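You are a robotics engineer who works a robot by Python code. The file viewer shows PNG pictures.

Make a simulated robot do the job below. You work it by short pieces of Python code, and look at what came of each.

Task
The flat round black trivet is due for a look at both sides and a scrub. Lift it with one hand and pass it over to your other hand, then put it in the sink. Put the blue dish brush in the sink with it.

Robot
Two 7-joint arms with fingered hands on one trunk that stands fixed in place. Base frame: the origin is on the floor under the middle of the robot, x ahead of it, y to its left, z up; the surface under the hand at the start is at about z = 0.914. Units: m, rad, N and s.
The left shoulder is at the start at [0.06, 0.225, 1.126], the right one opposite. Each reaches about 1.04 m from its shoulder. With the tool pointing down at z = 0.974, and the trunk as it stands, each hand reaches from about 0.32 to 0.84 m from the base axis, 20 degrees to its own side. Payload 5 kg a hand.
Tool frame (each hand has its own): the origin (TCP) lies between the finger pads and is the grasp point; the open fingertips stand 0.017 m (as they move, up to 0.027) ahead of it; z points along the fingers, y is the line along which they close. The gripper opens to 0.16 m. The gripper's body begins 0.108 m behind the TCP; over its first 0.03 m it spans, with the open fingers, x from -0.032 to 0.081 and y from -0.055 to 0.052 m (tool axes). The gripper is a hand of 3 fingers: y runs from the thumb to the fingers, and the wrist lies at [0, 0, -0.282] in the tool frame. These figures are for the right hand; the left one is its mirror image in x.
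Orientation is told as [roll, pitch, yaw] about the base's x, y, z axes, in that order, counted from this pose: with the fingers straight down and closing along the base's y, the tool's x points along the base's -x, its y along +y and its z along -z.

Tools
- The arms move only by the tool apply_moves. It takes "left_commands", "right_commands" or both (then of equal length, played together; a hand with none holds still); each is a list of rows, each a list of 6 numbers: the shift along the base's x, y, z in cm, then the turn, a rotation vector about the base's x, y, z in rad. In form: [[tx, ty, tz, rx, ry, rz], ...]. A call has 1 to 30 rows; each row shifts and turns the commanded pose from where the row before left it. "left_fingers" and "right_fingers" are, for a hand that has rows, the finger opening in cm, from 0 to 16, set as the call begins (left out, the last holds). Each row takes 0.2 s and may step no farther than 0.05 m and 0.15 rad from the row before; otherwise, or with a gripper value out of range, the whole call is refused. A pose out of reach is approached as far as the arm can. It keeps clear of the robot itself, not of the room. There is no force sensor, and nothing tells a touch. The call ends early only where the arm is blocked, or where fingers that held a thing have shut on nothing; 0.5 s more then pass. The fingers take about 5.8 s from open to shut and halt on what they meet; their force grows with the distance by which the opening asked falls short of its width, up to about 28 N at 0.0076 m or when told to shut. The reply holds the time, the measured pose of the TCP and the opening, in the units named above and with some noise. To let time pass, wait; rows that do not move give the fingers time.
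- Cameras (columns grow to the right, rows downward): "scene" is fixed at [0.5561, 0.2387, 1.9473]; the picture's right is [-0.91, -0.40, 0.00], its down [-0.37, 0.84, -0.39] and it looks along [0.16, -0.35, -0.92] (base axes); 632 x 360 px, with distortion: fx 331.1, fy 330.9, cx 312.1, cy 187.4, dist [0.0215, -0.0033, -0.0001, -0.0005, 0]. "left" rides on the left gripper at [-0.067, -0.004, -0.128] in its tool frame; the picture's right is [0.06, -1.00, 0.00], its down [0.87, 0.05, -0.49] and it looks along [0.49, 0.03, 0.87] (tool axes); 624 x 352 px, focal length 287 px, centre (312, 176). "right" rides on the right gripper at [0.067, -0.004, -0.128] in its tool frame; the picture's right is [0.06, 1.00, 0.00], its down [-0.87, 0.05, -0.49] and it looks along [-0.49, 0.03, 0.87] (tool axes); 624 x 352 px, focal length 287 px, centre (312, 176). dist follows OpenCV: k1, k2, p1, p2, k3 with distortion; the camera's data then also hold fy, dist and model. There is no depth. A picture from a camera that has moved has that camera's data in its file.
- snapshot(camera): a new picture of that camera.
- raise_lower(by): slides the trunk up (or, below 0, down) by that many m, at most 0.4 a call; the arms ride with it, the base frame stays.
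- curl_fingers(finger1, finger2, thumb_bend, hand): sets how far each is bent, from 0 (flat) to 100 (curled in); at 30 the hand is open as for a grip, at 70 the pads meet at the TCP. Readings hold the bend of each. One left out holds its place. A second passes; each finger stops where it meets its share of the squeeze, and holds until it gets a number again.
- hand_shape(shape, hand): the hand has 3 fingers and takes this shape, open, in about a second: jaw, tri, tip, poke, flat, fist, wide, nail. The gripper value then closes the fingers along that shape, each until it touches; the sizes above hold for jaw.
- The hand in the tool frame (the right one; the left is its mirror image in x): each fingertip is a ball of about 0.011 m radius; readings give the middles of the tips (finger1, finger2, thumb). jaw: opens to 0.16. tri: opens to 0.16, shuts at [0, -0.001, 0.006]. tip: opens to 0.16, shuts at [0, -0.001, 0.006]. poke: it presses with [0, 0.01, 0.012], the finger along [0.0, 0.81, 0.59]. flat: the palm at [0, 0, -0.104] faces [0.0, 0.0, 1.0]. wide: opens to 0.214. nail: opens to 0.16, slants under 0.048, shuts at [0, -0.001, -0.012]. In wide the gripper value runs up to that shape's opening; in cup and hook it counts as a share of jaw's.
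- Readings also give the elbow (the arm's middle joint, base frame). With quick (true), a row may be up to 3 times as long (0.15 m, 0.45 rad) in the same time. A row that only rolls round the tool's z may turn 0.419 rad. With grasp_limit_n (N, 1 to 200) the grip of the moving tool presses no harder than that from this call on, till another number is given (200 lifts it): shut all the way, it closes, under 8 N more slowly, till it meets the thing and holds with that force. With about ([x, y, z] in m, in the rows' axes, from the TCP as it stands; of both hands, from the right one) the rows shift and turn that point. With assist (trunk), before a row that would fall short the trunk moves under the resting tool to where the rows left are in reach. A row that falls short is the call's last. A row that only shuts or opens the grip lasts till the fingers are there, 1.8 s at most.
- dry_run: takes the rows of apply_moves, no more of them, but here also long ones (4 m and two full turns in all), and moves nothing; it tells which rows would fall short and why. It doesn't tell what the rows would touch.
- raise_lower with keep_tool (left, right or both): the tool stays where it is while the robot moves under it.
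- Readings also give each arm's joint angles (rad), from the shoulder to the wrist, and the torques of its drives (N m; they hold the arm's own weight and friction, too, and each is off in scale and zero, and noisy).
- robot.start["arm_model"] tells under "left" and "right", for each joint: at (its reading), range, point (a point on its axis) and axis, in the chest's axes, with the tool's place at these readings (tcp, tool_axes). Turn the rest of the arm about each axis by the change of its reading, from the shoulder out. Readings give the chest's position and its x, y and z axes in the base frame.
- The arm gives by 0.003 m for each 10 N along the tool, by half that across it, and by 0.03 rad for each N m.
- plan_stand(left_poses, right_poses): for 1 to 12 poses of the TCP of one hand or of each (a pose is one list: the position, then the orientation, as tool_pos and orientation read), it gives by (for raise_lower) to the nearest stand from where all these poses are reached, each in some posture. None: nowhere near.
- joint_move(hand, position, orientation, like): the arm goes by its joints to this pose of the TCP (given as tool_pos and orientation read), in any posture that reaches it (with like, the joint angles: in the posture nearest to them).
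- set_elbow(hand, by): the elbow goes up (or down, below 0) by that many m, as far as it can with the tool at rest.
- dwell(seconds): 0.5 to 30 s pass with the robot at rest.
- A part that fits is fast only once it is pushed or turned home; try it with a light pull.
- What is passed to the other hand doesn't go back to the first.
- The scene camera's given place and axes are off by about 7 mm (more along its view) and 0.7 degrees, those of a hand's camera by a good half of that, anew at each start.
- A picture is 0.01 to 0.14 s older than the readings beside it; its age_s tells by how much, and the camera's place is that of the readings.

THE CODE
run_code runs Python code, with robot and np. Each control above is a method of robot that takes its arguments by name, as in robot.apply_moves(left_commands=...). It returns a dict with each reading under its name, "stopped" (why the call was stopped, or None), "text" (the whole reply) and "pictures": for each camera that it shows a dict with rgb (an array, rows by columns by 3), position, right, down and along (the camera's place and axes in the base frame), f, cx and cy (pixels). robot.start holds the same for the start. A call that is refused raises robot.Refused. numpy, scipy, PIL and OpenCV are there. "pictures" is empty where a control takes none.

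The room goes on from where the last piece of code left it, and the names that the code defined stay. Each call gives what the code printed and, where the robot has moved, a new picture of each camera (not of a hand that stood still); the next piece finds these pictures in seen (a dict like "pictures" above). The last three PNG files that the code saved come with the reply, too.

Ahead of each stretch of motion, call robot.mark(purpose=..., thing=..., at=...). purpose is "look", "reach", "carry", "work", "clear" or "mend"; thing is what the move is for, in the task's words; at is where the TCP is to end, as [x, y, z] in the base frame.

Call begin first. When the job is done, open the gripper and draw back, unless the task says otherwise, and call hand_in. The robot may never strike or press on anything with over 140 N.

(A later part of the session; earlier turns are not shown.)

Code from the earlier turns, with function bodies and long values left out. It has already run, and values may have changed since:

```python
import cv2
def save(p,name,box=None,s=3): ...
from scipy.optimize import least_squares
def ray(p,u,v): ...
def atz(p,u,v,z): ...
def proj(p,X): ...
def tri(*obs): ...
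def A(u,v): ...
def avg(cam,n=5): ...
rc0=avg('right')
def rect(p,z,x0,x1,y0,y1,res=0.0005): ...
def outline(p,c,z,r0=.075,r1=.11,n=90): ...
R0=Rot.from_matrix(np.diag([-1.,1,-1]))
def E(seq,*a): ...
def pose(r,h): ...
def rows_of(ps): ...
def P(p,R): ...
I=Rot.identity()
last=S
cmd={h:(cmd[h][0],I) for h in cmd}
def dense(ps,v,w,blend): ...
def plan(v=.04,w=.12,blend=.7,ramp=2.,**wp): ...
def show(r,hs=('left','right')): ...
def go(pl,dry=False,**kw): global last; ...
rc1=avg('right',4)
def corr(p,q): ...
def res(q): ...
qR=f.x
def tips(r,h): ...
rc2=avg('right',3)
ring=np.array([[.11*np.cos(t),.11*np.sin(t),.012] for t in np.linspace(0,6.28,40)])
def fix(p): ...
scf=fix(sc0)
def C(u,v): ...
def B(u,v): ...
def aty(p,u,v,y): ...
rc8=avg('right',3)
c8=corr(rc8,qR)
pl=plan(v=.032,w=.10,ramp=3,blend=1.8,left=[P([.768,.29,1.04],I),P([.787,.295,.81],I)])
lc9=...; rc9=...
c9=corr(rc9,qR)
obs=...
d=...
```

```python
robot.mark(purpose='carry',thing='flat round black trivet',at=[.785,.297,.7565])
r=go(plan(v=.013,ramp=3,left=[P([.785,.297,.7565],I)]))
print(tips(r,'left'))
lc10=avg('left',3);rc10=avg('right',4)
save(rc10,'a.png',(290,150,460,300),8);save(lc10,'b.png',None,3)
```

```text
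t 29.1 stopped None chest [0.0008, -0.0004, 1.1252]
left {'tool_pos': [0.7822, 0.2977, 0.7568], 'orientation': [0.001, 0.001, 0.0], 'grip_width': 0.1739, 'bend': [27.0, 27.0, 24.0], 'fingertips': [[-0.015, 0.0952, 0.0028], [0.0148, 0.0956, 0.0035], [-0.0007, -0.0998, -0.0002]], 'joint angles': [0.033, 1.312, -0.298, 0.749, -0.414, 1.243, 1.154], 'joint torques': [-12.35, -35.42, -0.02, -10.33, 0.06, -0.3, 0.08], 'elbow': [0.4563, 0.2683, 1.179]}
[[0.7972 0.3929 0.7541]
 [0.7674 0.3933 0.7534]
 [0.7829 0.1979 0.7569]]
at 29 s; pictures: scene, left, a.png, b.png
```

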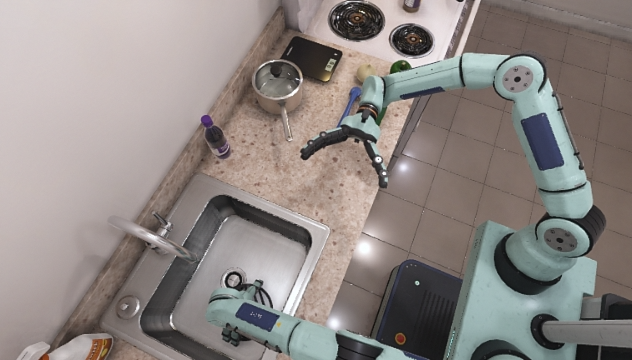

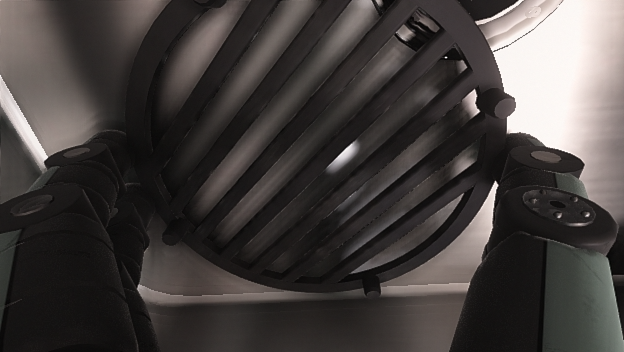

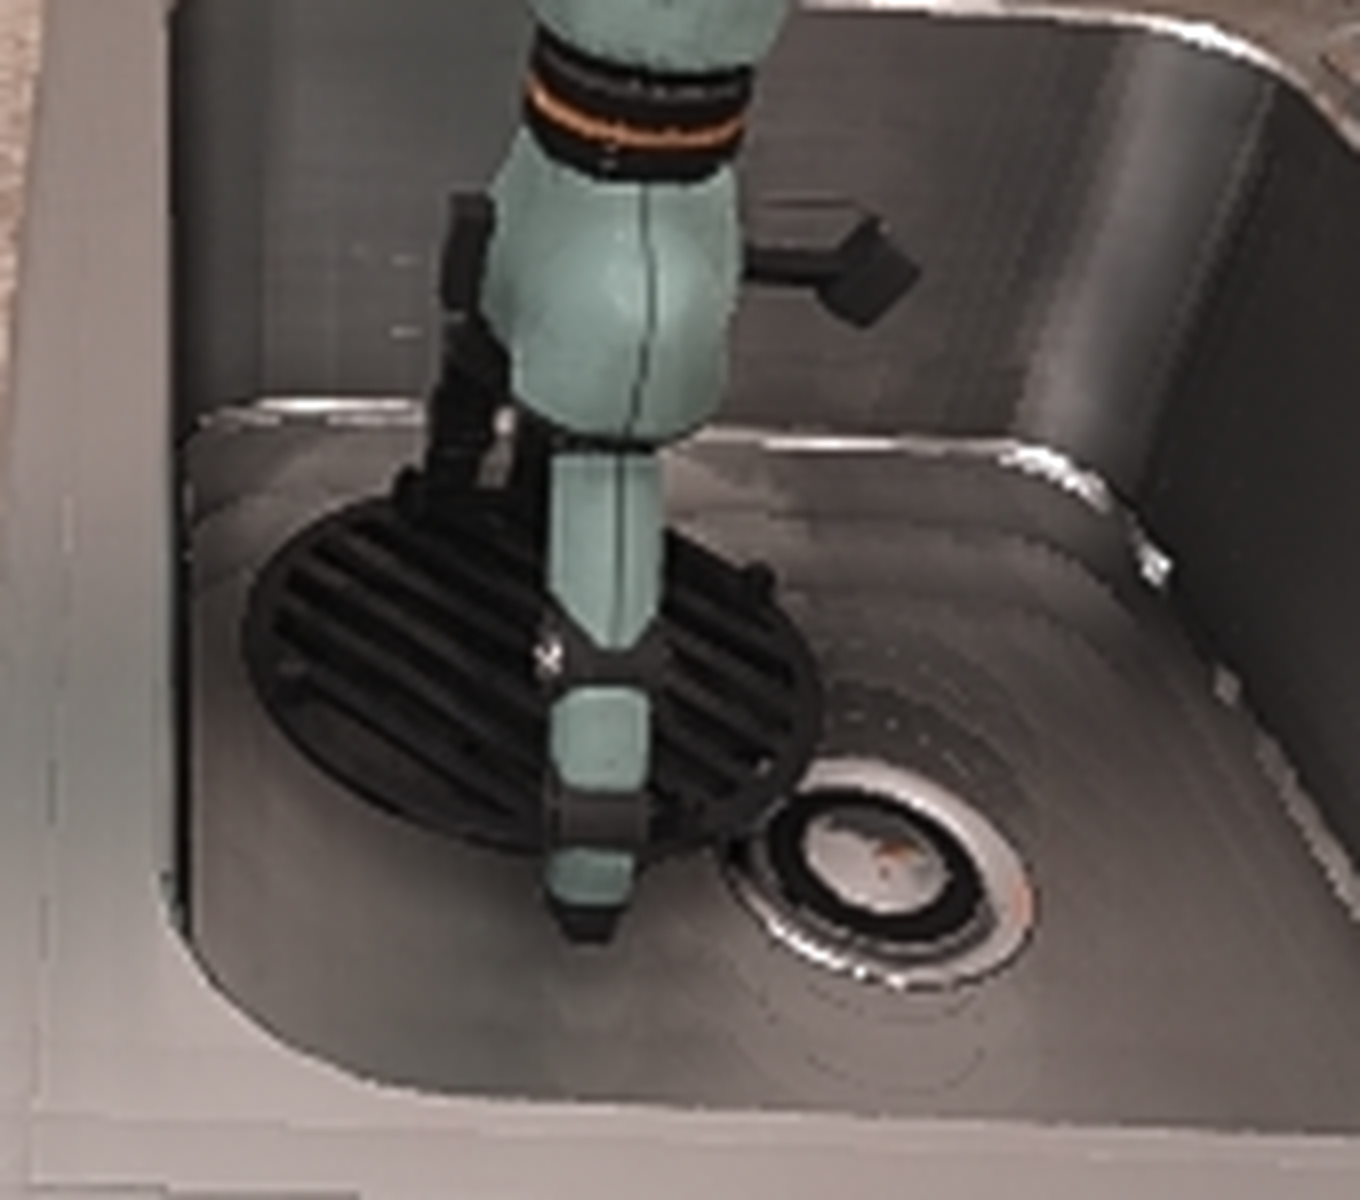

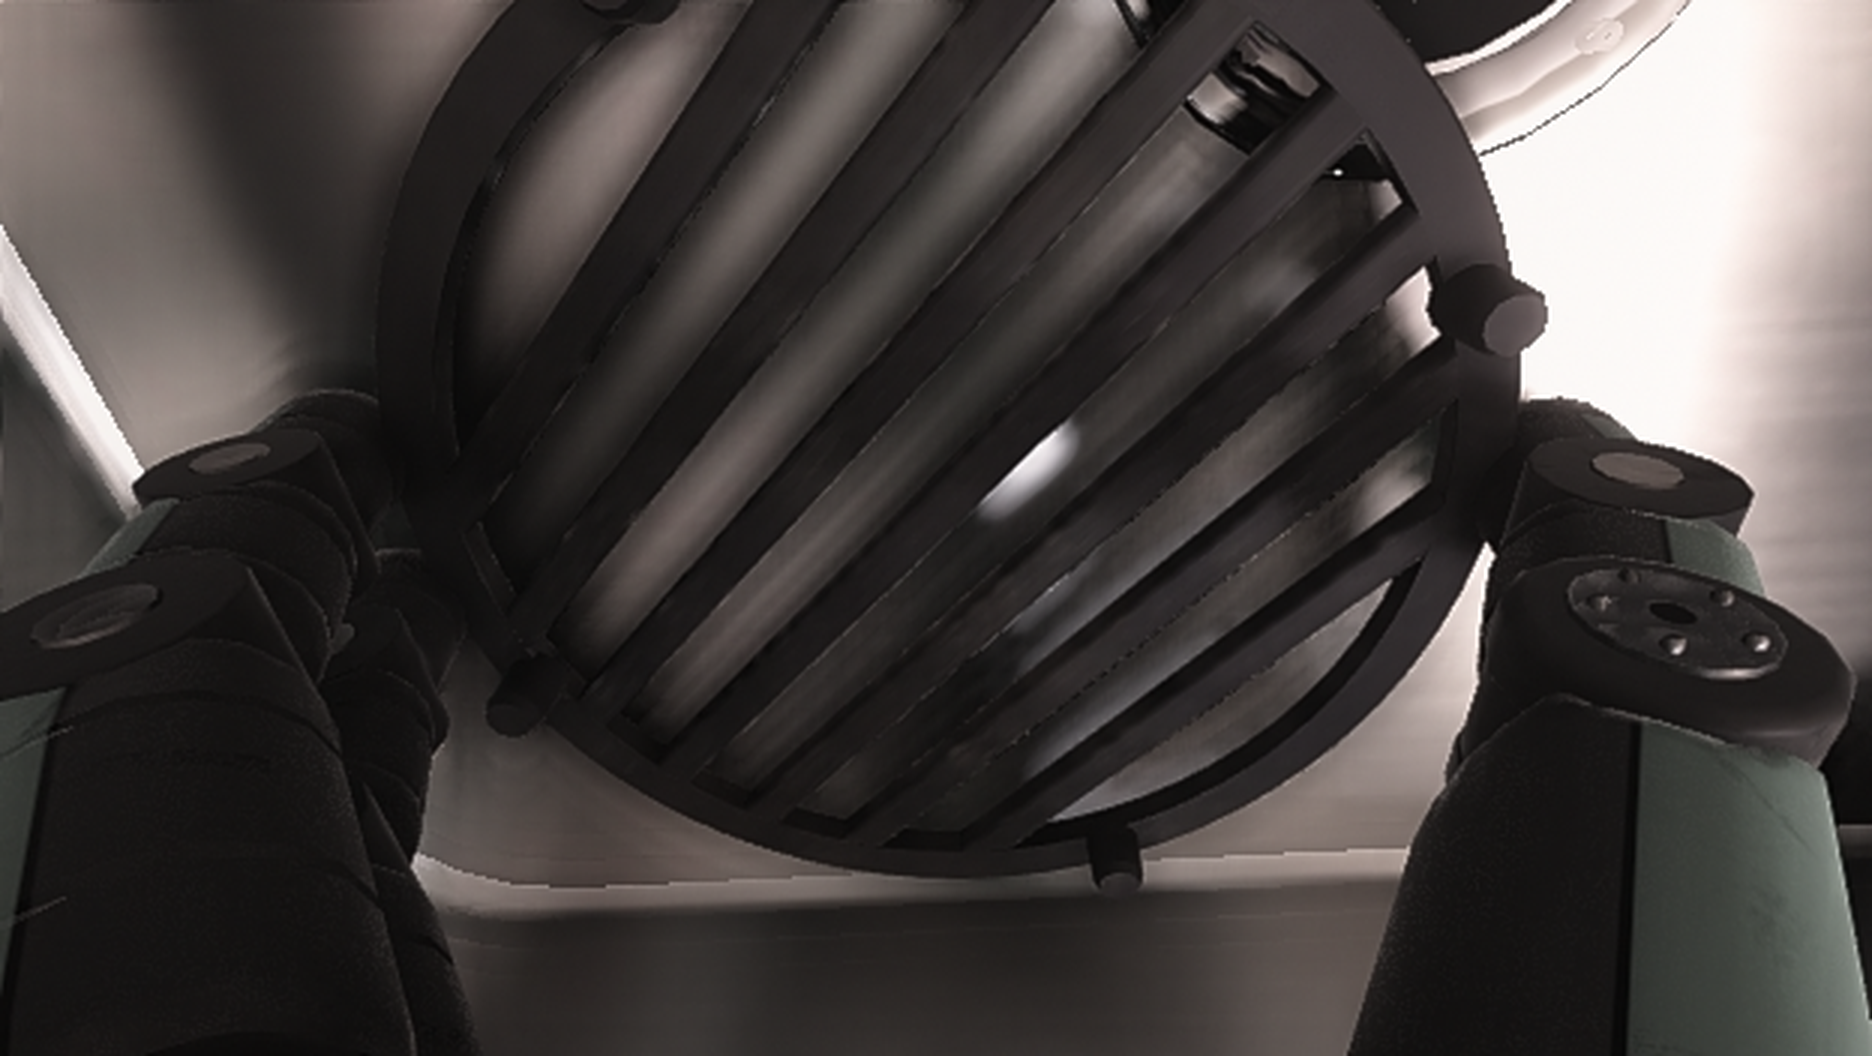

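```python
ob2=[obs[0],(lc10,[(u/3,v/3) for u,v in [(1115,3),(1190,112),(1245,153),(1335,180),(1480,155),(1600,92),(1690,3)]])]
for z in (.73,.735,.74,.745,.75):
    o=[]
    for p,uv in ob2:
        pts=np.array([atz(p,u,v,z)[:2] for u,v in uv])
        o.append(least_squares(lambda q:np.hypot(*(pts-q[:2]).T)-q[2],[.87,.22,.05]).x)
    print(z,*o)
robot.mark(purpose='carry',thing='flat round black trivet',at=[.785,.297,.7525])
r=go({'left':[P([.785,.297,.754],I),P([.785,.297,.7525],I)]})
```

```text
0.73 [0.8743 0.2209 0.0497] [0.8767 0.2201 0.0515]
0.735 [0.8737 0.2226 0.0485] [0.8758 0.2224 0.0498]
0.74 [0.8732 0.2243 0.0473] [0.875  0.2248 0.0482]
0.745 [0.8726 0.226  0.0461] [0.8741 0.2272 0.0465]
0.75 [0.8721 0.2277 0.0449] [0.8732 0.2296 0.0449]
t 29.8 stopped None chest [0.0005, -0.0004, 1.1253]
left {'tool_pos': [0.7828, 0.298, 0.7551], 'orientation': [0.009, -0.001, 0.003], 'grip_width': 0.174, 'bend': [27.0, 26.0, 24.0], 'fingertips': [[-0.015, 0.0952, 0.0028], [0.0147, 0.0967, 0.0035], [-0.0007, -0.0998, -0.0002]], 'joint angles': [0.03, 1.318, -0.304, 0.747, -0.415, 1.237, 1.164], 'joint torques': [-11.93, -31.38, 1.04, -8.57, 0.5, -0.07, 0.03], 'elbow': [0.4599, 0.2689, 1.1778]}
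at 30 s; pictures: scene
```

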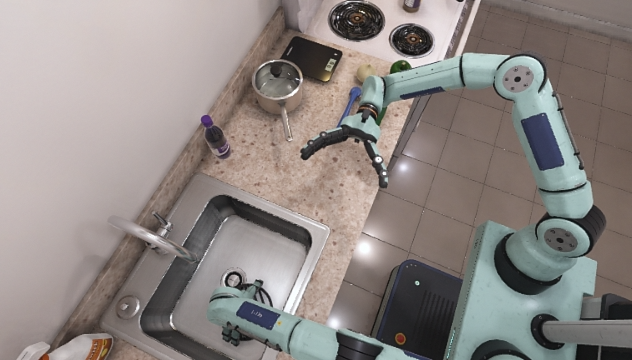

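```python
pl=plan(v=.036,ramp=3,blend=1.8,left=[P([.775,.30,.99],I),P([.60,.33,1.10],I)])
d=go(pl,dry=True)
pl['left']=[cmd['left']]*5+pl['left']
robot.mark(purpose='clear',thing='flat round black trivet',at=[.60,.33,1.10])
r=go(pl,left_fingers=20.0)
sc11=avg('scene',4);rc11=avg('right',3)
save(sc11,'a.png',(100,20,440,360),4);save(rc11,'b.png',(290,130,520,320),5)
print('hole',tri((corr(rc0,qR),836/3,597/3),(corr(rc1,qR),742/3,808/3),(corr(rc2,qR),687/3,1004/3)))
def Db(u,v): return (295+u/8,75+v/8)
for n,(u,v),z in [('hole',(316,522),.93),('end',(305,550),.922),('mid',(378,372),.937),('neck',(445,215),.95),('head',(487,135),.958),('tip',(500,92),.958)]: print(n,atz(scf,*Db(u,v),z))
print('sponge',[atz(scf,*Db(u,v),.944) for u,v in [(612,207),(545,358),(670,410),(737,252)]])
print('onion',atz(scf,*A(1065,215),.945))
```

```text
16 rows: every row is in reach
left fingertips at the last pose, as now bent (base frame): [[0.613, 0.426, 1.097], [0.583, 0.427, 1.097], [0.598, 0.231, 1.1]]
t 36.0 stopped None chest [0.0006, -0.0004, 1.1255]
left {'tool_pos': [0.598, 0.3308, 1.0993], 'orientation': [-0.001, 0.001, 0.002], 'grip_width': 0.1995, 'bend': [15.0, 15.0, 0.0], 'fingertips': [[-0.0152, 0.111, -0.0068], [0.0155, 0.1097, -0.0077], [0.0004, -0.1127, -0.0093]], 'joint angles': [-0.258, 0.422, -0.396, 1.503, -0.616, 1.442, 1.122], 'joint torques': [-6.71, -17.67, 1.54, -9.11, -0.01, -0.3, 0.07], 'elbow': [0.2565, 0.3113, 1.4698]}
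hole (array([ 0.7323, -0.3387,  0.9271]), [0.0004, 0.0006, 0.0002])
hole [ 0.7324 -0.3379  0.93  ]
end [ 0.7328 -0.3273  0.922 ]
mid [ 0.7354 -0.4173  0.937 ]
neck [ 0.7367 -0.4998  0.95  ]
head [ 0.7338 -0.5432  0.958 ]
tip [ 0.7371 -0.5686  0.958 ]
sponge [array([ 0.669 , -0.5395,  0.944 ]), array([ 0.6683, -0.4498,  0.944 ]), array([ 0.6079, -0.4464,  0.944 ]), array([ 0.6083, -0.5389,  0.944 ])]
onion [ 0.7304 -0.6493  0.945 ]
at 36 s; pictures: scene, left, a.png, b.png
```

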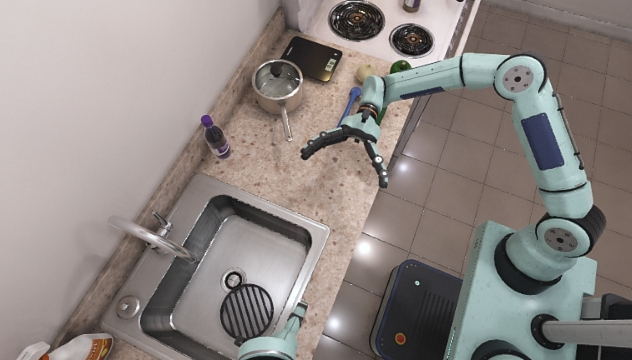

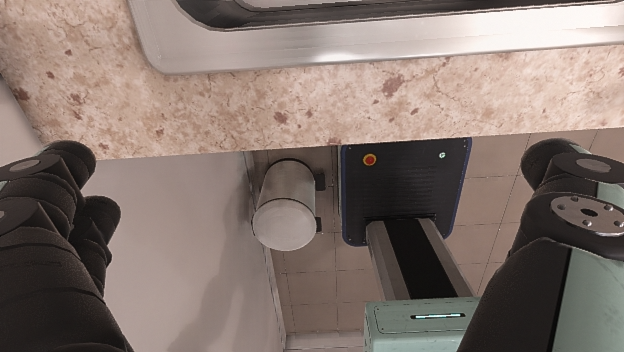

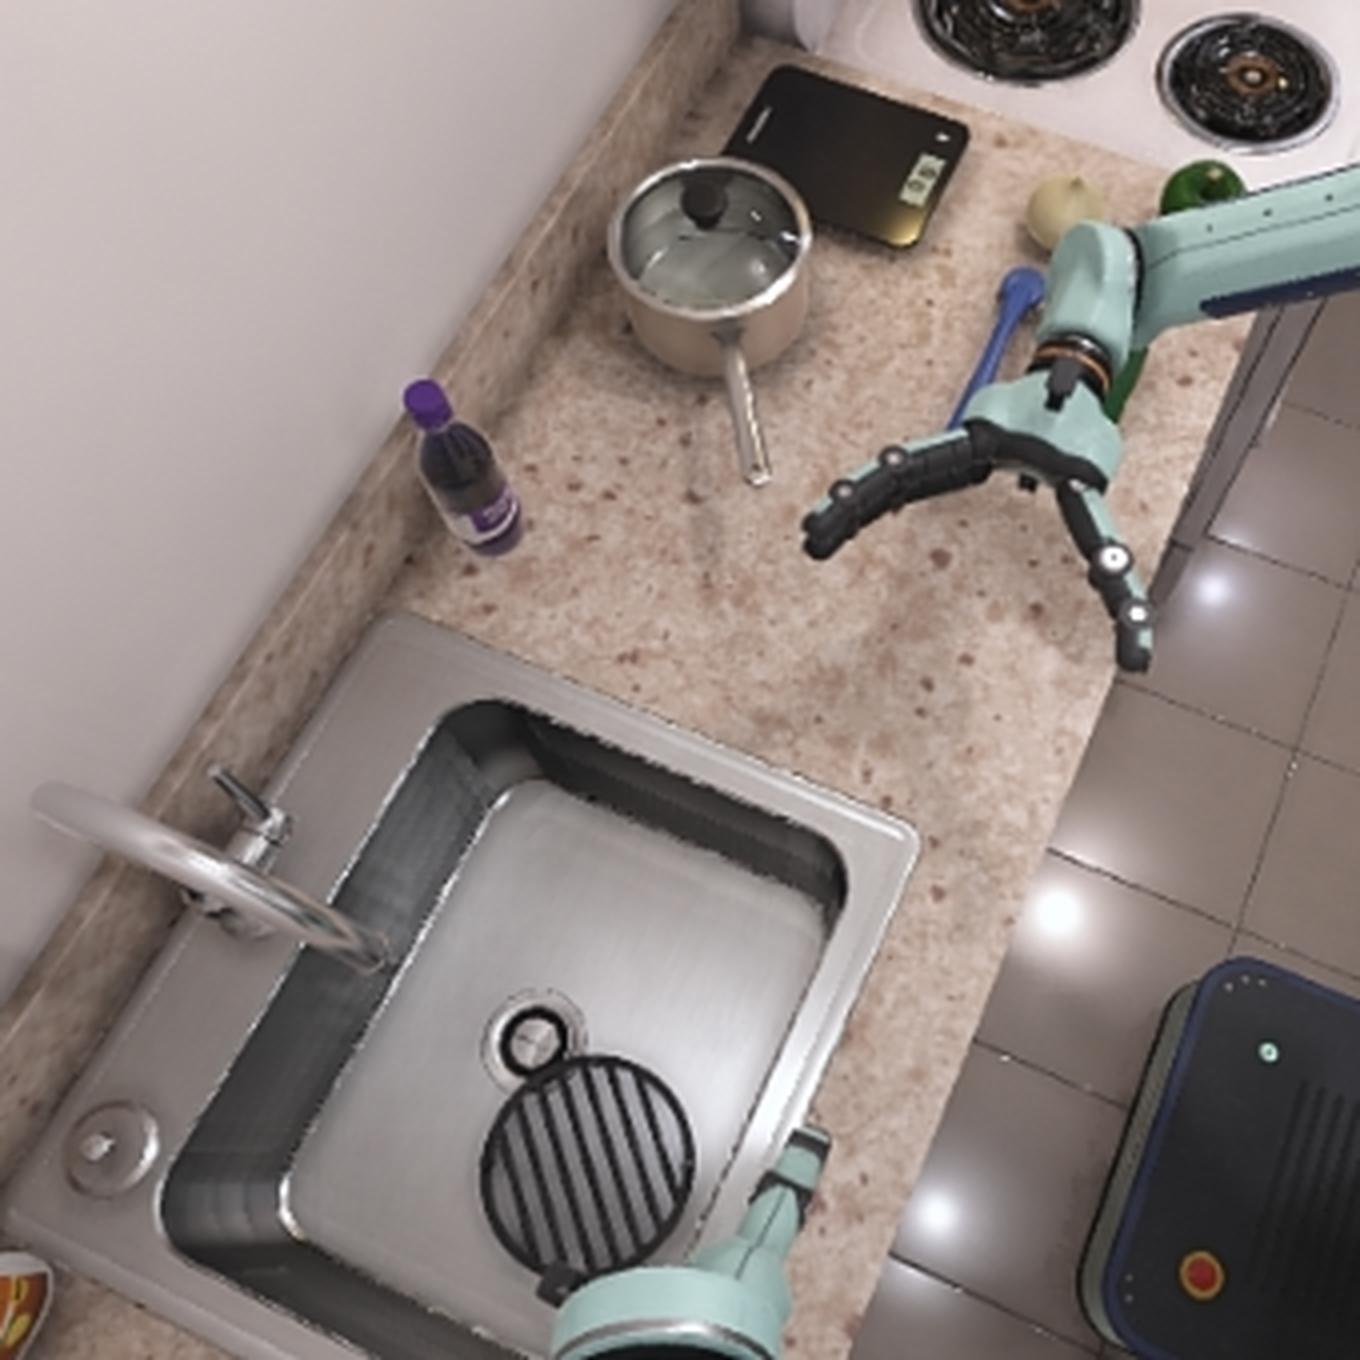

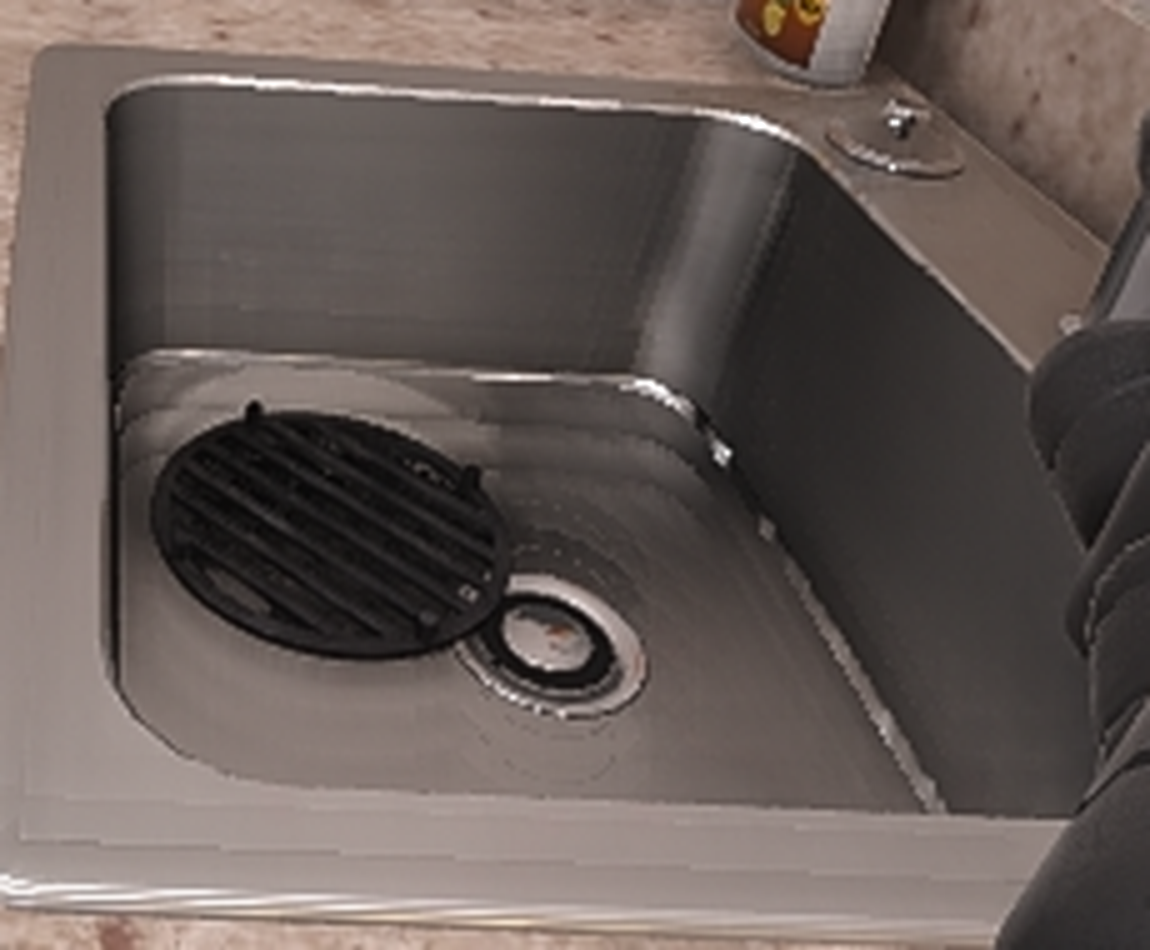

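```python
def blue_mid(p,y,z):
    xs=np.arange(.69,.78,.0004);uv=proj(p,np.stack([xs,xs*0+y,xs*0+z],1))-.5
    c=cv2.remap(p['rgb'].astype('f4'),uv[None,:,0].astype('f4'),uv[None,:,1].astype('f4'),cv2.INTER_LINEAR)[0]
    m=(c[:,2]-c[:,0])>12
    return (xs[m].mean(),m.sum()*.0004) if m.any() else (np.nan,0)
c0=corr(rc0,qR)
for y in (-.345,-.37,-.39,-.41,-.43,-.45,-.47,-.49):
    zs=np.arange(.914,.97,.001);e=[abs(blue_mid(c0,y,z)[0]-blue_mid(scf,y,z)[0]) for z in zs];z=zs[np.nanargmin(e)]
    print(y,round(z,3),np.array(blue_mid(c0,y,z)),np.array(blue_mid(scf,y,z)))
for lean,x,y in [(10,.80,.085),(13,.80,.085),(16,.805,.085),(18,.81,.09)]:
    Rs=E('y',-lean);Rb=E('z',-90)*Rs
    ps=[P([.735,-.41,1.0],Rb),P([.735,-.42,.944],Rb),P([.72,-.38,1.04],Rb),P([.72,-.1,1.04],E('z',-20)*Rs),P([.79,y,1.0],Rs),P([x,y,.77],Rs)]
    print(lean,(Rs*R0).apply([0,0,-.282]),(Rb*R0).apply([0,0,-.282]));go({'right':ps},dry=True)
```

```text
-0.345 0.92 [0.733  0.0256] [0.7332 0.0228]
-0.37 0.922 [0.7332 0.0276] [0.7334 0.0256]
-0.39 0.923 [0.7342 0.028 ] [0.7342 0.0264]
-0.41 0.925 [0.7346 0.028 ] [0.7344 0.026 ]
-0.43 0.929 [0.735  0.0256] [0.7348 0.0228]
-0.45 0.934 [0.7348 0.022 ] [0.7348 0.0196]
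-0.47 0.938 [0.7356 0.0188] [0.7352 0.018 ]
-0.49 0.942 [0.7354 0.0184] [0.735  0.0168]
10 [-0.049   0.      0.2777] [-0.      0.049   0.2777]
6 rows: right hand would fall short: row 5 (row 5: the arm is stretched; short by 0.008 m and 0.017 rad; the last pose is in reach with the trunk moved by -0.05 m; with assist the robot looks for a place from which the rows are in reach)
right fingertips at the last pose, as now bent (base frame): [[0.784, 0.195, 0.774], [0.814, 0.195, 0.779], [0.799, -0.027, 0.779]]
13 [-0.0634  0.      0.2748] [-0.      0.0634  0.2748]
6 rows: every row is in reach
right fingertips at the last pose, as now bent (base frame): [[0.784, 0.195, 0.773], [0.813, 0.195, 0.78], [0.798, -0.027, 0.779]]
16 [-0.0777  0.      0.2711] [-0.      0.0777  0.2711]
6 rows: every row is in reach
right fingertips at the last pose, as now bent (base frame): [[0.789, 0.195, 0.772], [0.818, 0.195, 0.781], [0.803, -0.027, 0.778]]
18 [-0.0871  0.      0.2682] [-0.      0.0871  0.2682]
6 rows: every row is in reach
right fingertips at the last pose, as now bent (base frame): [[0.794, 0.2, 0.772], [0.822, 0.2, 0.781], [0.807, -0.022, 0.778]]
at 36 s; pictures: scene
```

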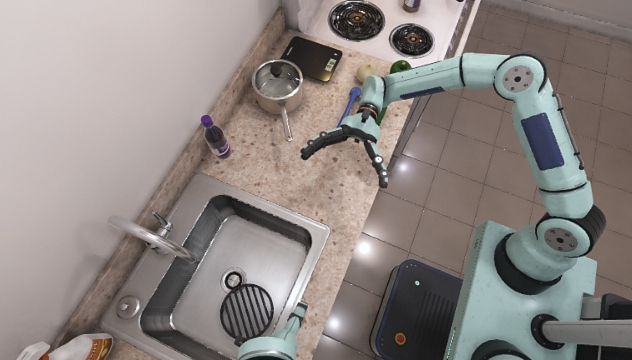

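```python
Rs=E('y',-14);Rb=E('z',-90)*Rs;zb=(Rb*R0).apply([0,0,1])
g=np.array([.735,-.427,.930])-zb*.012
pl=plan(v=.03,w=.10,ramp=3,blend=1.8,right=[P(g-zb*.11,Rb),P(g-zb*.055,Rb)])
d=go(pl,dry=True)
if 'every row is in reach' in d['text']:
    robot.mark(purpose='reach',thing='blue dish brush',at=list(g))
    r=go(pl,right_fingers=5.0)
    rc12=avg('right',3);save(rc12,'a.png',None,3)
```

```text
23 rows: every row is in reach
right fingertips at the last pose, as now bent (base frame): [[0.845, -0.395, 0.998], [0.845, -0.424, 1.005], [0.623, -0.409, 1.003]]
t 41.1 stopped None chest [0.0005, -0.0004, 1.1255]
right {'tool_pos': [0.7334, -0.4117, 0.9944], 'orientation': [-0.004, -0.246, -1.57], 'grip_width': 0.0507, 'bend': [57.0, 57.0, 57.0], 'fingertips': [[0.0153, 0.0357, 0.0061], [-0.0152, 0.0354, 0.006], [0.0002, -0.0364, 0.0049]], 'joint angles': [-0.056, 0.871, -0.325, 1.0, -0.785, 1.459, -0.454], 'joint torques': [-11.1, -25.53, 0.29, -10.21, -0.36, -0.26, 0.09], 'elbow': [0.3893, -0.2983, 1.3421]}
at 41 s; pictures: scene, right, a.png
```

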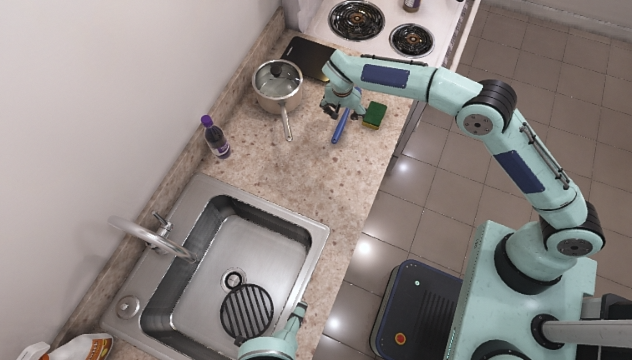

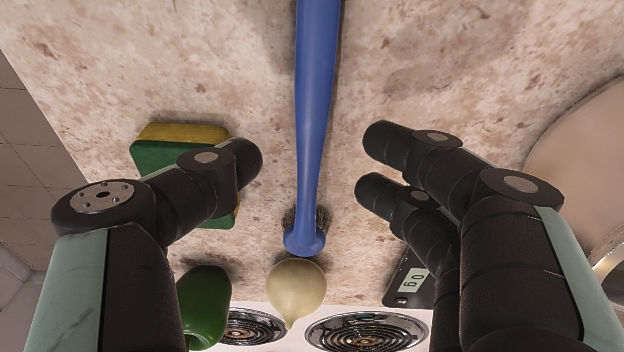

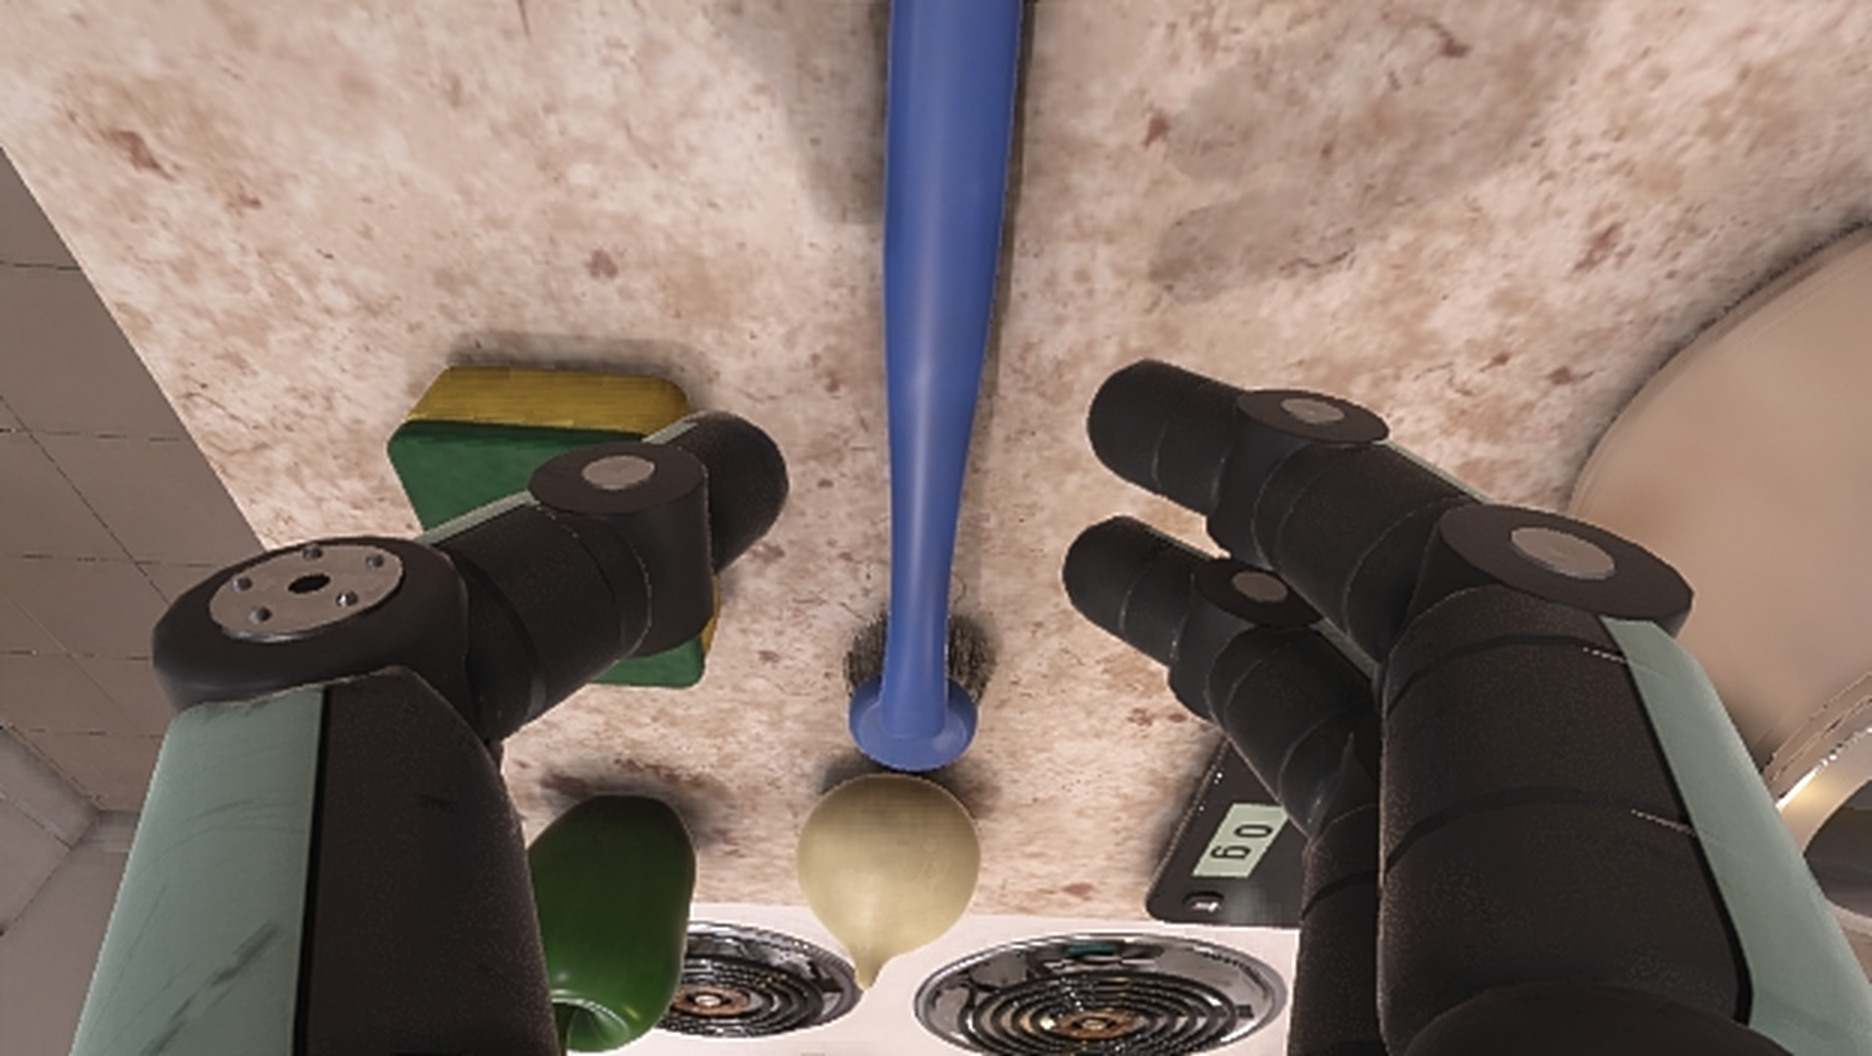

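```python
c12=corr(rc12,qR)
for y in (-.39,-.41,-.43,-.45,-.47):
    zs=np.arange(.914,.97,.001);e=[abs(blue_mid(c0,y,z)[0]-blue_mid(c12,y,z)[0]) for z in zs];z=zs[np.nanargmin(e)]
    print(y,round(z,3),np.array(blue_mid(c12,y,z)))
xb=blue_mid(c12,-.43,.929)[0]
g=np.array([xb+.001,-.431,.9302])-zb*.006;print(g)
assert abs(xb-.735)<.004
robot.mark(purpose='reach',thing='blue dish brush',at=list(g))
r=go(plan(v=.018,right=[P(g,Rb)]),right_fingers=4.0)
r=go({'right':[cmd['right']]*6},right_fingers=0.0,grasp_limit_n=16)
print(tips(r,'right'))
rc13=avg('right',3);save(rc13,'a.png',None,3)
```

```text
-0.39 0.92 [0.736 0.026]
-0.41 0.923 [0.736  0.0252]
-0.43 0.927 [0.7362 0.0232]
-0.45 0.932 [0.736  0.0196]
-0.47 0.937 [0.736  0.0172]
[ 0.737  -0.4295  0.936 ]
t 42.6 stopped None chest [0.0003, -0.0002, 1.1256]
right {'tool_pos': [0.737, -0.4295, 0.937], 'orientation': [-0.002, -0.246, -1.572], 'grip_width': 0.0412, 'bend': [60.0, 60.0, 60.0], 'fingertips': [[0.0156, 0.0313, 0.0061], [-0.0153, 0.031, 0.0061], [0.0, -0.0315, 0.0049]], 'joint angles': [0.002, 0.927, -0.311, 1.026, -0.75, 1.332, -0.401], 'joint torques': [-9.92, -24.76, 0.76, -8.83, -0.13, 0.07, 0.03], 'elbow': [0.4041, -0.308, 1.32]}
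t 45.3 stopped None chest [0.0005, -0.0003, 1.1255]
right {'tool_pos': [0.7373, -0.428, 0.9364], 'orientation': [0.002, -0.244, -1.573], 'grip_width': 0.0196, 'bend': [65.0, 66.0, 65.0], 'fingertips': [[0.0149, 0.0202, 0.0055], [-0.0149, 0.0181, 0.006], [0.0003, -0.0201, 0.004]], 'joint angles': [0.003, 0.923, -0.309, 1.035, -0.749, 1.321, -0.396], 'joint torques': [-10.0, -24.27, 0.39, -8.92, -0.24, 0.19, 0.0], 'elbow': [0.4032, -0.3106, 1.3201]}
[[ 0.7575 -0.4149  0.9275]
 [ 0.7554 -0.4439  0.9342]
 [ 0.7172 -0.4286  0.9324]]
at 45 s; pictures: scene, right, a.png
```

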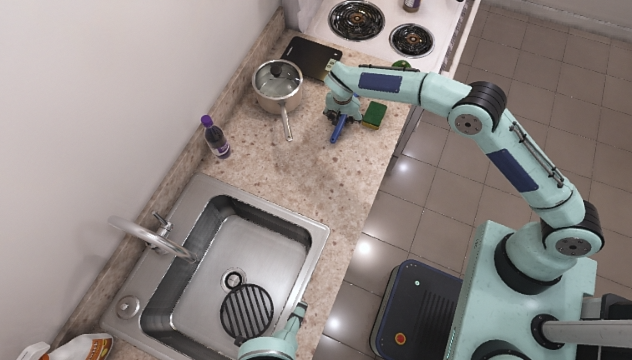

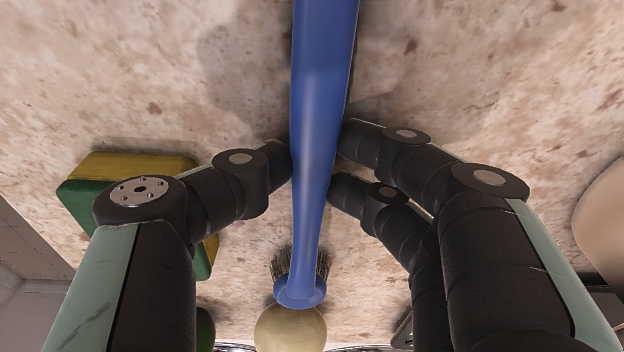

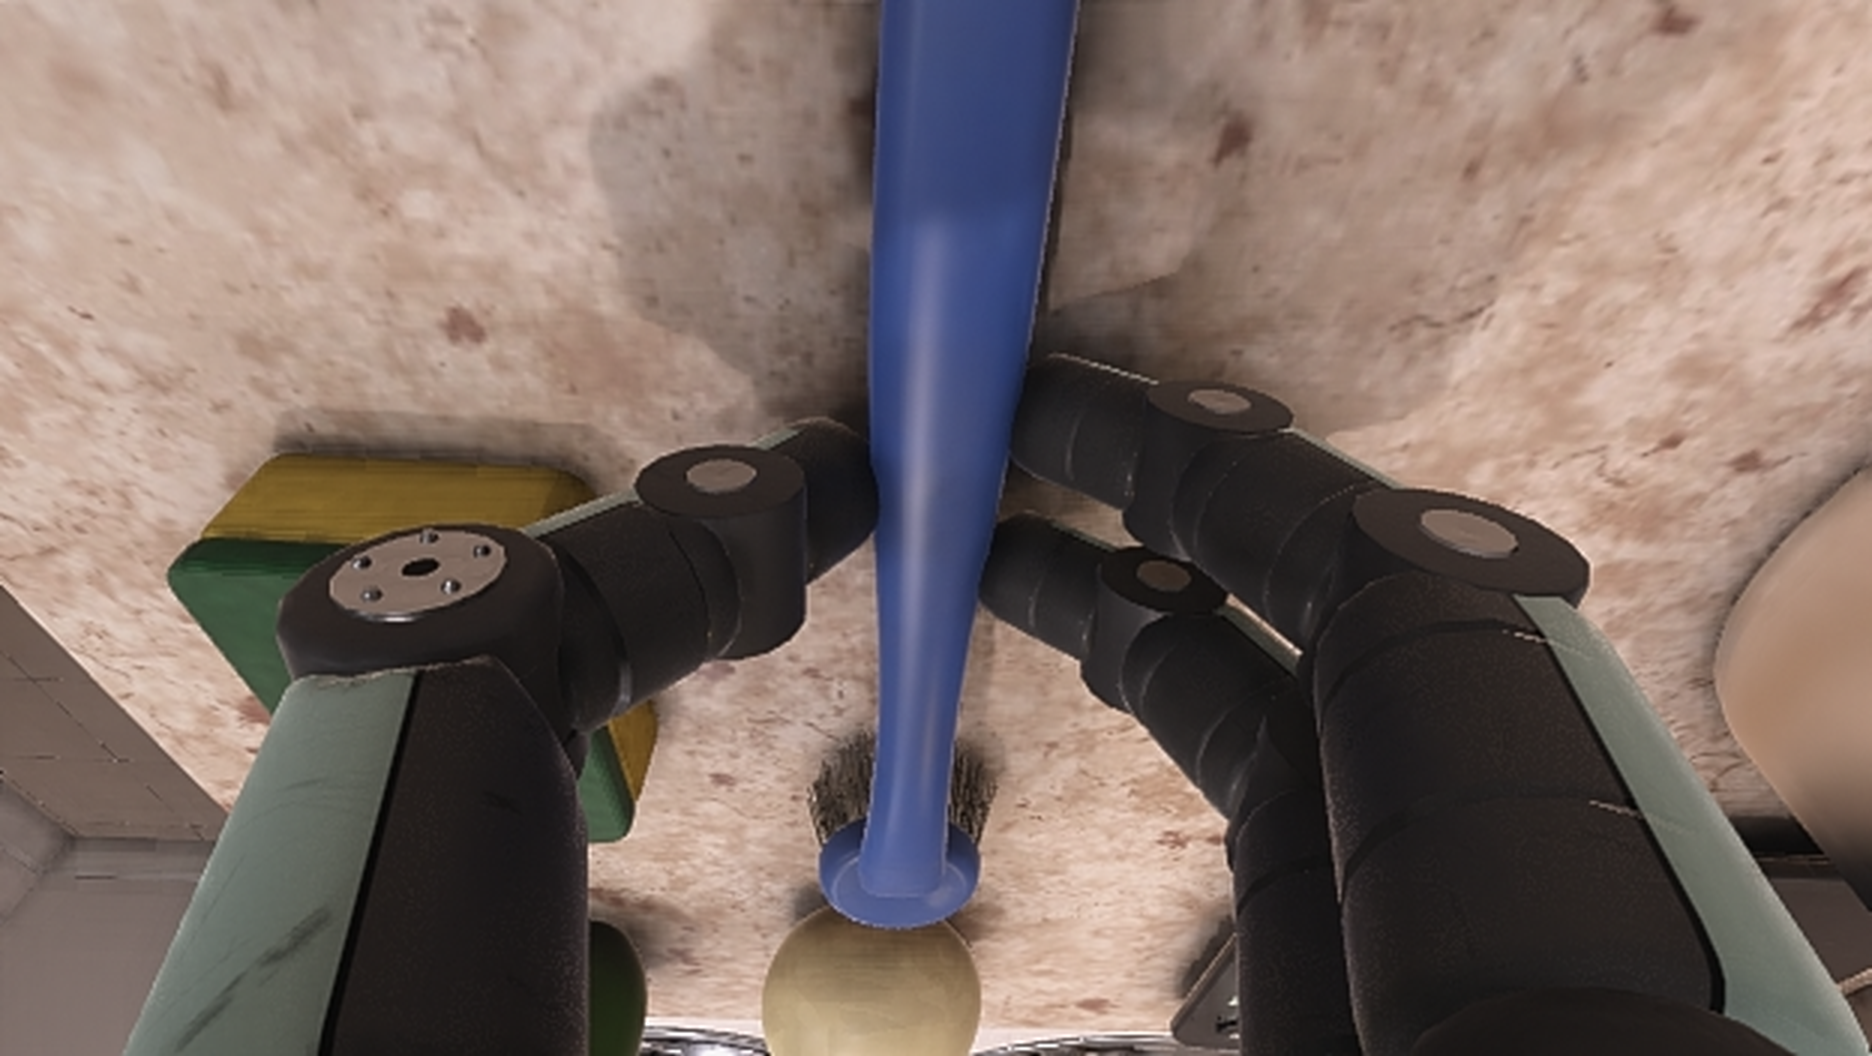

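```python
robot.mark(purpose='carry',thing='blue dish brush',at=[.795,.105,.764])
r=go(plan(v=.025,right=[P([.732,-.418,1.0],Rb)]))
pl=plan(v=.036,w=.12,ramp=3,blend=1.6,right=[P([.70,-.30,1.07],E('z',-78)*Rs),P([.725,-.08,1.06],E('z',-34)*Rs),P([.785,.105,1.0],Rs),P([.795,.105,.82],Rs)])
for p,R in pl['right']:
    Y=R*Rs.inv()
    print(p,'head',p+Y.apply([.142,0,-.022]),'end',p+Y.apply([-.102,0,-.022]),'cam',p+(R*R0).apply([.085,0,-.135]))
d=go(pl,dry=True)
d=go({'right':pl['right'][::2]+[P([.795,.105,.762],Rs)]},dry=True)
```

```text
t 46.7 stopped None chest [0.0007, -0.0005, 1.1255]
right {'tool_pos': [0.7334, -0.4188, 0.999], 'orientation': [0.0, -0.244, -1.573], 'grip_width': 0.0194, 'bend': [65.0, 66.0, 65.0], 'fingertips': [[0.0149, 0.0202, 0.0055], [-0.0149, 0.0181, 0.006], [0.0003, -0.0201, 0.004]], 'joint angles': [-0.051, 0.859, -0.328, 1.005, -0.78, 1.456, -0.464], 'joint torques': [-10.85, -25.38, 0.26, -11.05, -0.53, -0.15, 0.01], 'elbow': [0.3899, -0.3014, 1.3485]}
[ 0.7307 -0.4129  1.003 ] head [ 0.732  -0.5549  0.981 ] end [ 0.7297 -0.3109  0.981 ] cam [ 0.7296 -0.2978  1.1134]
[ 0.7267 -0.3978  1.0117] head [ 0.7319 -0.5397  0.9897] end [ 0.7229 -0.2958  0.9897] cam [ 0.7225 -0.2827  1.1222]
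[ 0.7203 -0.3725  1.026 ] head [ 0.7321 -0.514   1.004 ] end [ 0.7118 -0.2708  1.004 ] cam [ 0.7107 -0.2578  1.1364]
[ 0.7136 -0.3419  1.0415] head [ 0.7341 -0.4824  1.0195] end [ 0.6988 -0.2409  1.0195] cam [ 0.6969 -0.2279  1.1519]
[ 0.7089 -0.3105  1.0538] head [ 0.7395 -0.4492  1.0318] end [ 0.6868 -0.2109  1.0318] cam [ 0.684  -0.1981  1.1642]
[ 0.707  -0.2782  1.0615] head [ 0.7497 -0.4136  1.0395] end [ 0.6763 -0.1809  1.0395] cam [ 0.6723 -0.1684  1.172 ]
[ 0.7078 -0.2449  1.0649] head [ 0.7643 -0.3752  1.0429] end [ 0.6673 -0.1513  1.0429] cam [ 0.6621 -0.1393  1.1753]
[ 0.7106 -0.211   1.0652] head [ 0.7813 -0.3341  1.0432] end [ 0.6597 -0.1226  1.0432] cam [ 0.6532 -0.1112  1.1756]
[ 0.7143 -0.1768  1.064 ] head [ 0.799  -0.2908  1.042 ] end [ 0.6534 -0.095   1.042 ] cam [ 0.6455 -0.0845  1.1745]
[ 0.7186 -0.1427  1.0619] head [ 0.8162 -0.2458  1.0399] end [ 0.6485 -0.0686  1.0399] cam [ 0.6395 -0.059   1.1723]
[ 0.7239 -0.1087  1.0585] head [ 0.8328 -0.1997  1.0365] end [ 0.6456 -0.0432  1.0365] cam [ 0.6356 -0.0348  1.1689]
[ 0.7306 -0.075   1.0531] head [ 0.8492 -0.1532  1.0311] end [ 0.6455 -0.0189  1.0311] cam [ 0.6345 -0.0117  1.1635]
[ 0.7389 -0.0418  1.0455] head [ 0.8654 -0.1065  1.0235] end [0.6481 0.0047 1.0235] cam [0.6365 0.0106 1.1559]
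[ 0.7485 -0.0091  1.0361] head [ 0.881  -0.06    1.0141] end [0.6533 0.0275 1.0141] cam [0.641  0.0322 1.1465]
[0.7584 0.0226 1.0251] head [ 0.8955 -0.0146  1.0031] end [0.66   0.0492 1.0031] cam [0.6473 0.0527 1.1355]
[0.768  0.0516 1.0118] head [0.9079 0.0274 0.9898] end [0.6675 0.069  0.9898] cam [0.6546 0.0712 1.1222]
[0.7762 0.0753 0.9942] head [0.9176 0.0618 0.9722] end [0.6747 0.085  0.9722] cam [0.6616 0.0863 1.1047]
[0.7825 0.0915 0.9709] head [0.9244 0.0854 0.9489] end [0.6806 0.0959 0.9489] cam [0.6675 0.0965 1.0813]
[0.7868 0.1002 0.9417] head [0.9287 0.098  0.9197] end [0.6848 0.1018 0.9197] cam [0.6716 0.102  1.0521]
[0.7897 0.1037 0.9085] head [0.9317 0.1031 0.8865] end [0.6877 0.1041 0.8865] cam [0.6746 0.1042 1.0189]
[0.792  0.1047 0.8734] head [0.934  0.1046 0.8514] end [0.69   0.1048 0.8514] cam [0.6768 0.1048 0.9838]
[0.7937 0.105  0.8437] head [0.9357 0.1049 0.8217] end [0.6917 0.105  0.8217] cam [0.6785 0.105  0.9542]
[0.7947 0.105  0.8259] head [0.9367 0.105  0.8039] end [0.6927 0.105  0.8039] cam [0.6795 0.105  0.9363]
[0.795 0.105 0.82 ] head [0.937 0.105 0.798] end [0.693 0.105 0.798] cam [0.6799 0.105  0.9304]
24 rows: every row is in reach
right fingertips at the last pose, as now bent (base frame): [[0.782, 0.125, 0.81], [0.811, 0.123, 0.817], [0.796, 0.085, 0.816]]
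13 rows: every row is in reach
right fingertips at the last pose, as now bent (base frame): [[0.782, 0.125, 0.752], [0.811, 0.123, 0.759], [0.796, 0.085, 0.758]]
at 47 s; pictures: scene, right
```

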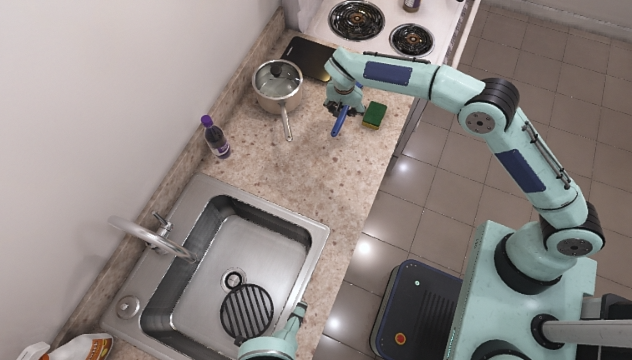

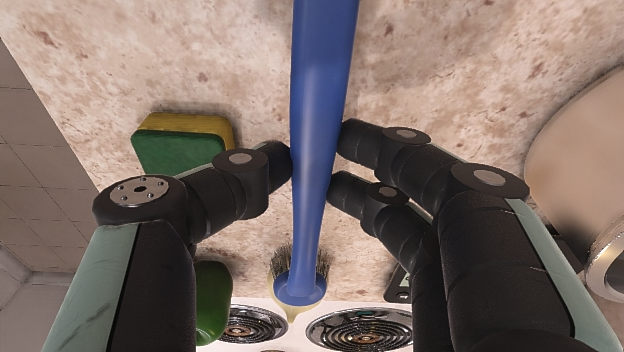

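```python
pl=plan(v=.036,w=.12,ramp=3,blend=1.6,right=[P([.69,-.31,1.10],E('z',-78)*Rs),P([.72,-.08,1.09],E('z',-36)*Rs),P([.788,.105,1.01],Rs),P([.797,.105,.80],Rs)])
d=go(pl,dry=True)
if 'every row is in reach' in d['text']:
    robot.mark(purpose='carry',thing='blue dish brush',at=[.797,.105,.764])
    r=go(pl)
    sc14=avg('scene',3);save(sc14,'a.png',(130,130,400,360),4)
```

```text
26 rows: every row is in reach
right fingertips at the last pose, as now bent (base frame): [[0.784, 0.125, 0.79], [0.813, 0.123, 0.797], [0.798, 0.085, 0.796]]
t 52.3 stopped None chest [0.0006, -0.0002, 1.1255]
right {'tool_pos': [0.7955, 0.1041, 0.7992], 'orientation': [-0.002, -0.241, -0.001], 'grip_width': 0.0199, 'bend': [66.0, 66.0, 65.0], 'fingertips': [[0.0144, 0.0204, 0.0048], [-0.0149, 0.0181, 0.006], [0.0003, -0.0201, 0.004]], 'joint angles': [-0.403, 1.522, 0.035, 0.571, -0.86, 1.196, -1.26], 'joint torques': [-10.89, -30.66, 2.06, -10.41, -0.21, -0.48, -0.01], 'elbow': [0.4312, -0.069, 1.1647]}
at 52 s; pictures: scene, right, a.png
```

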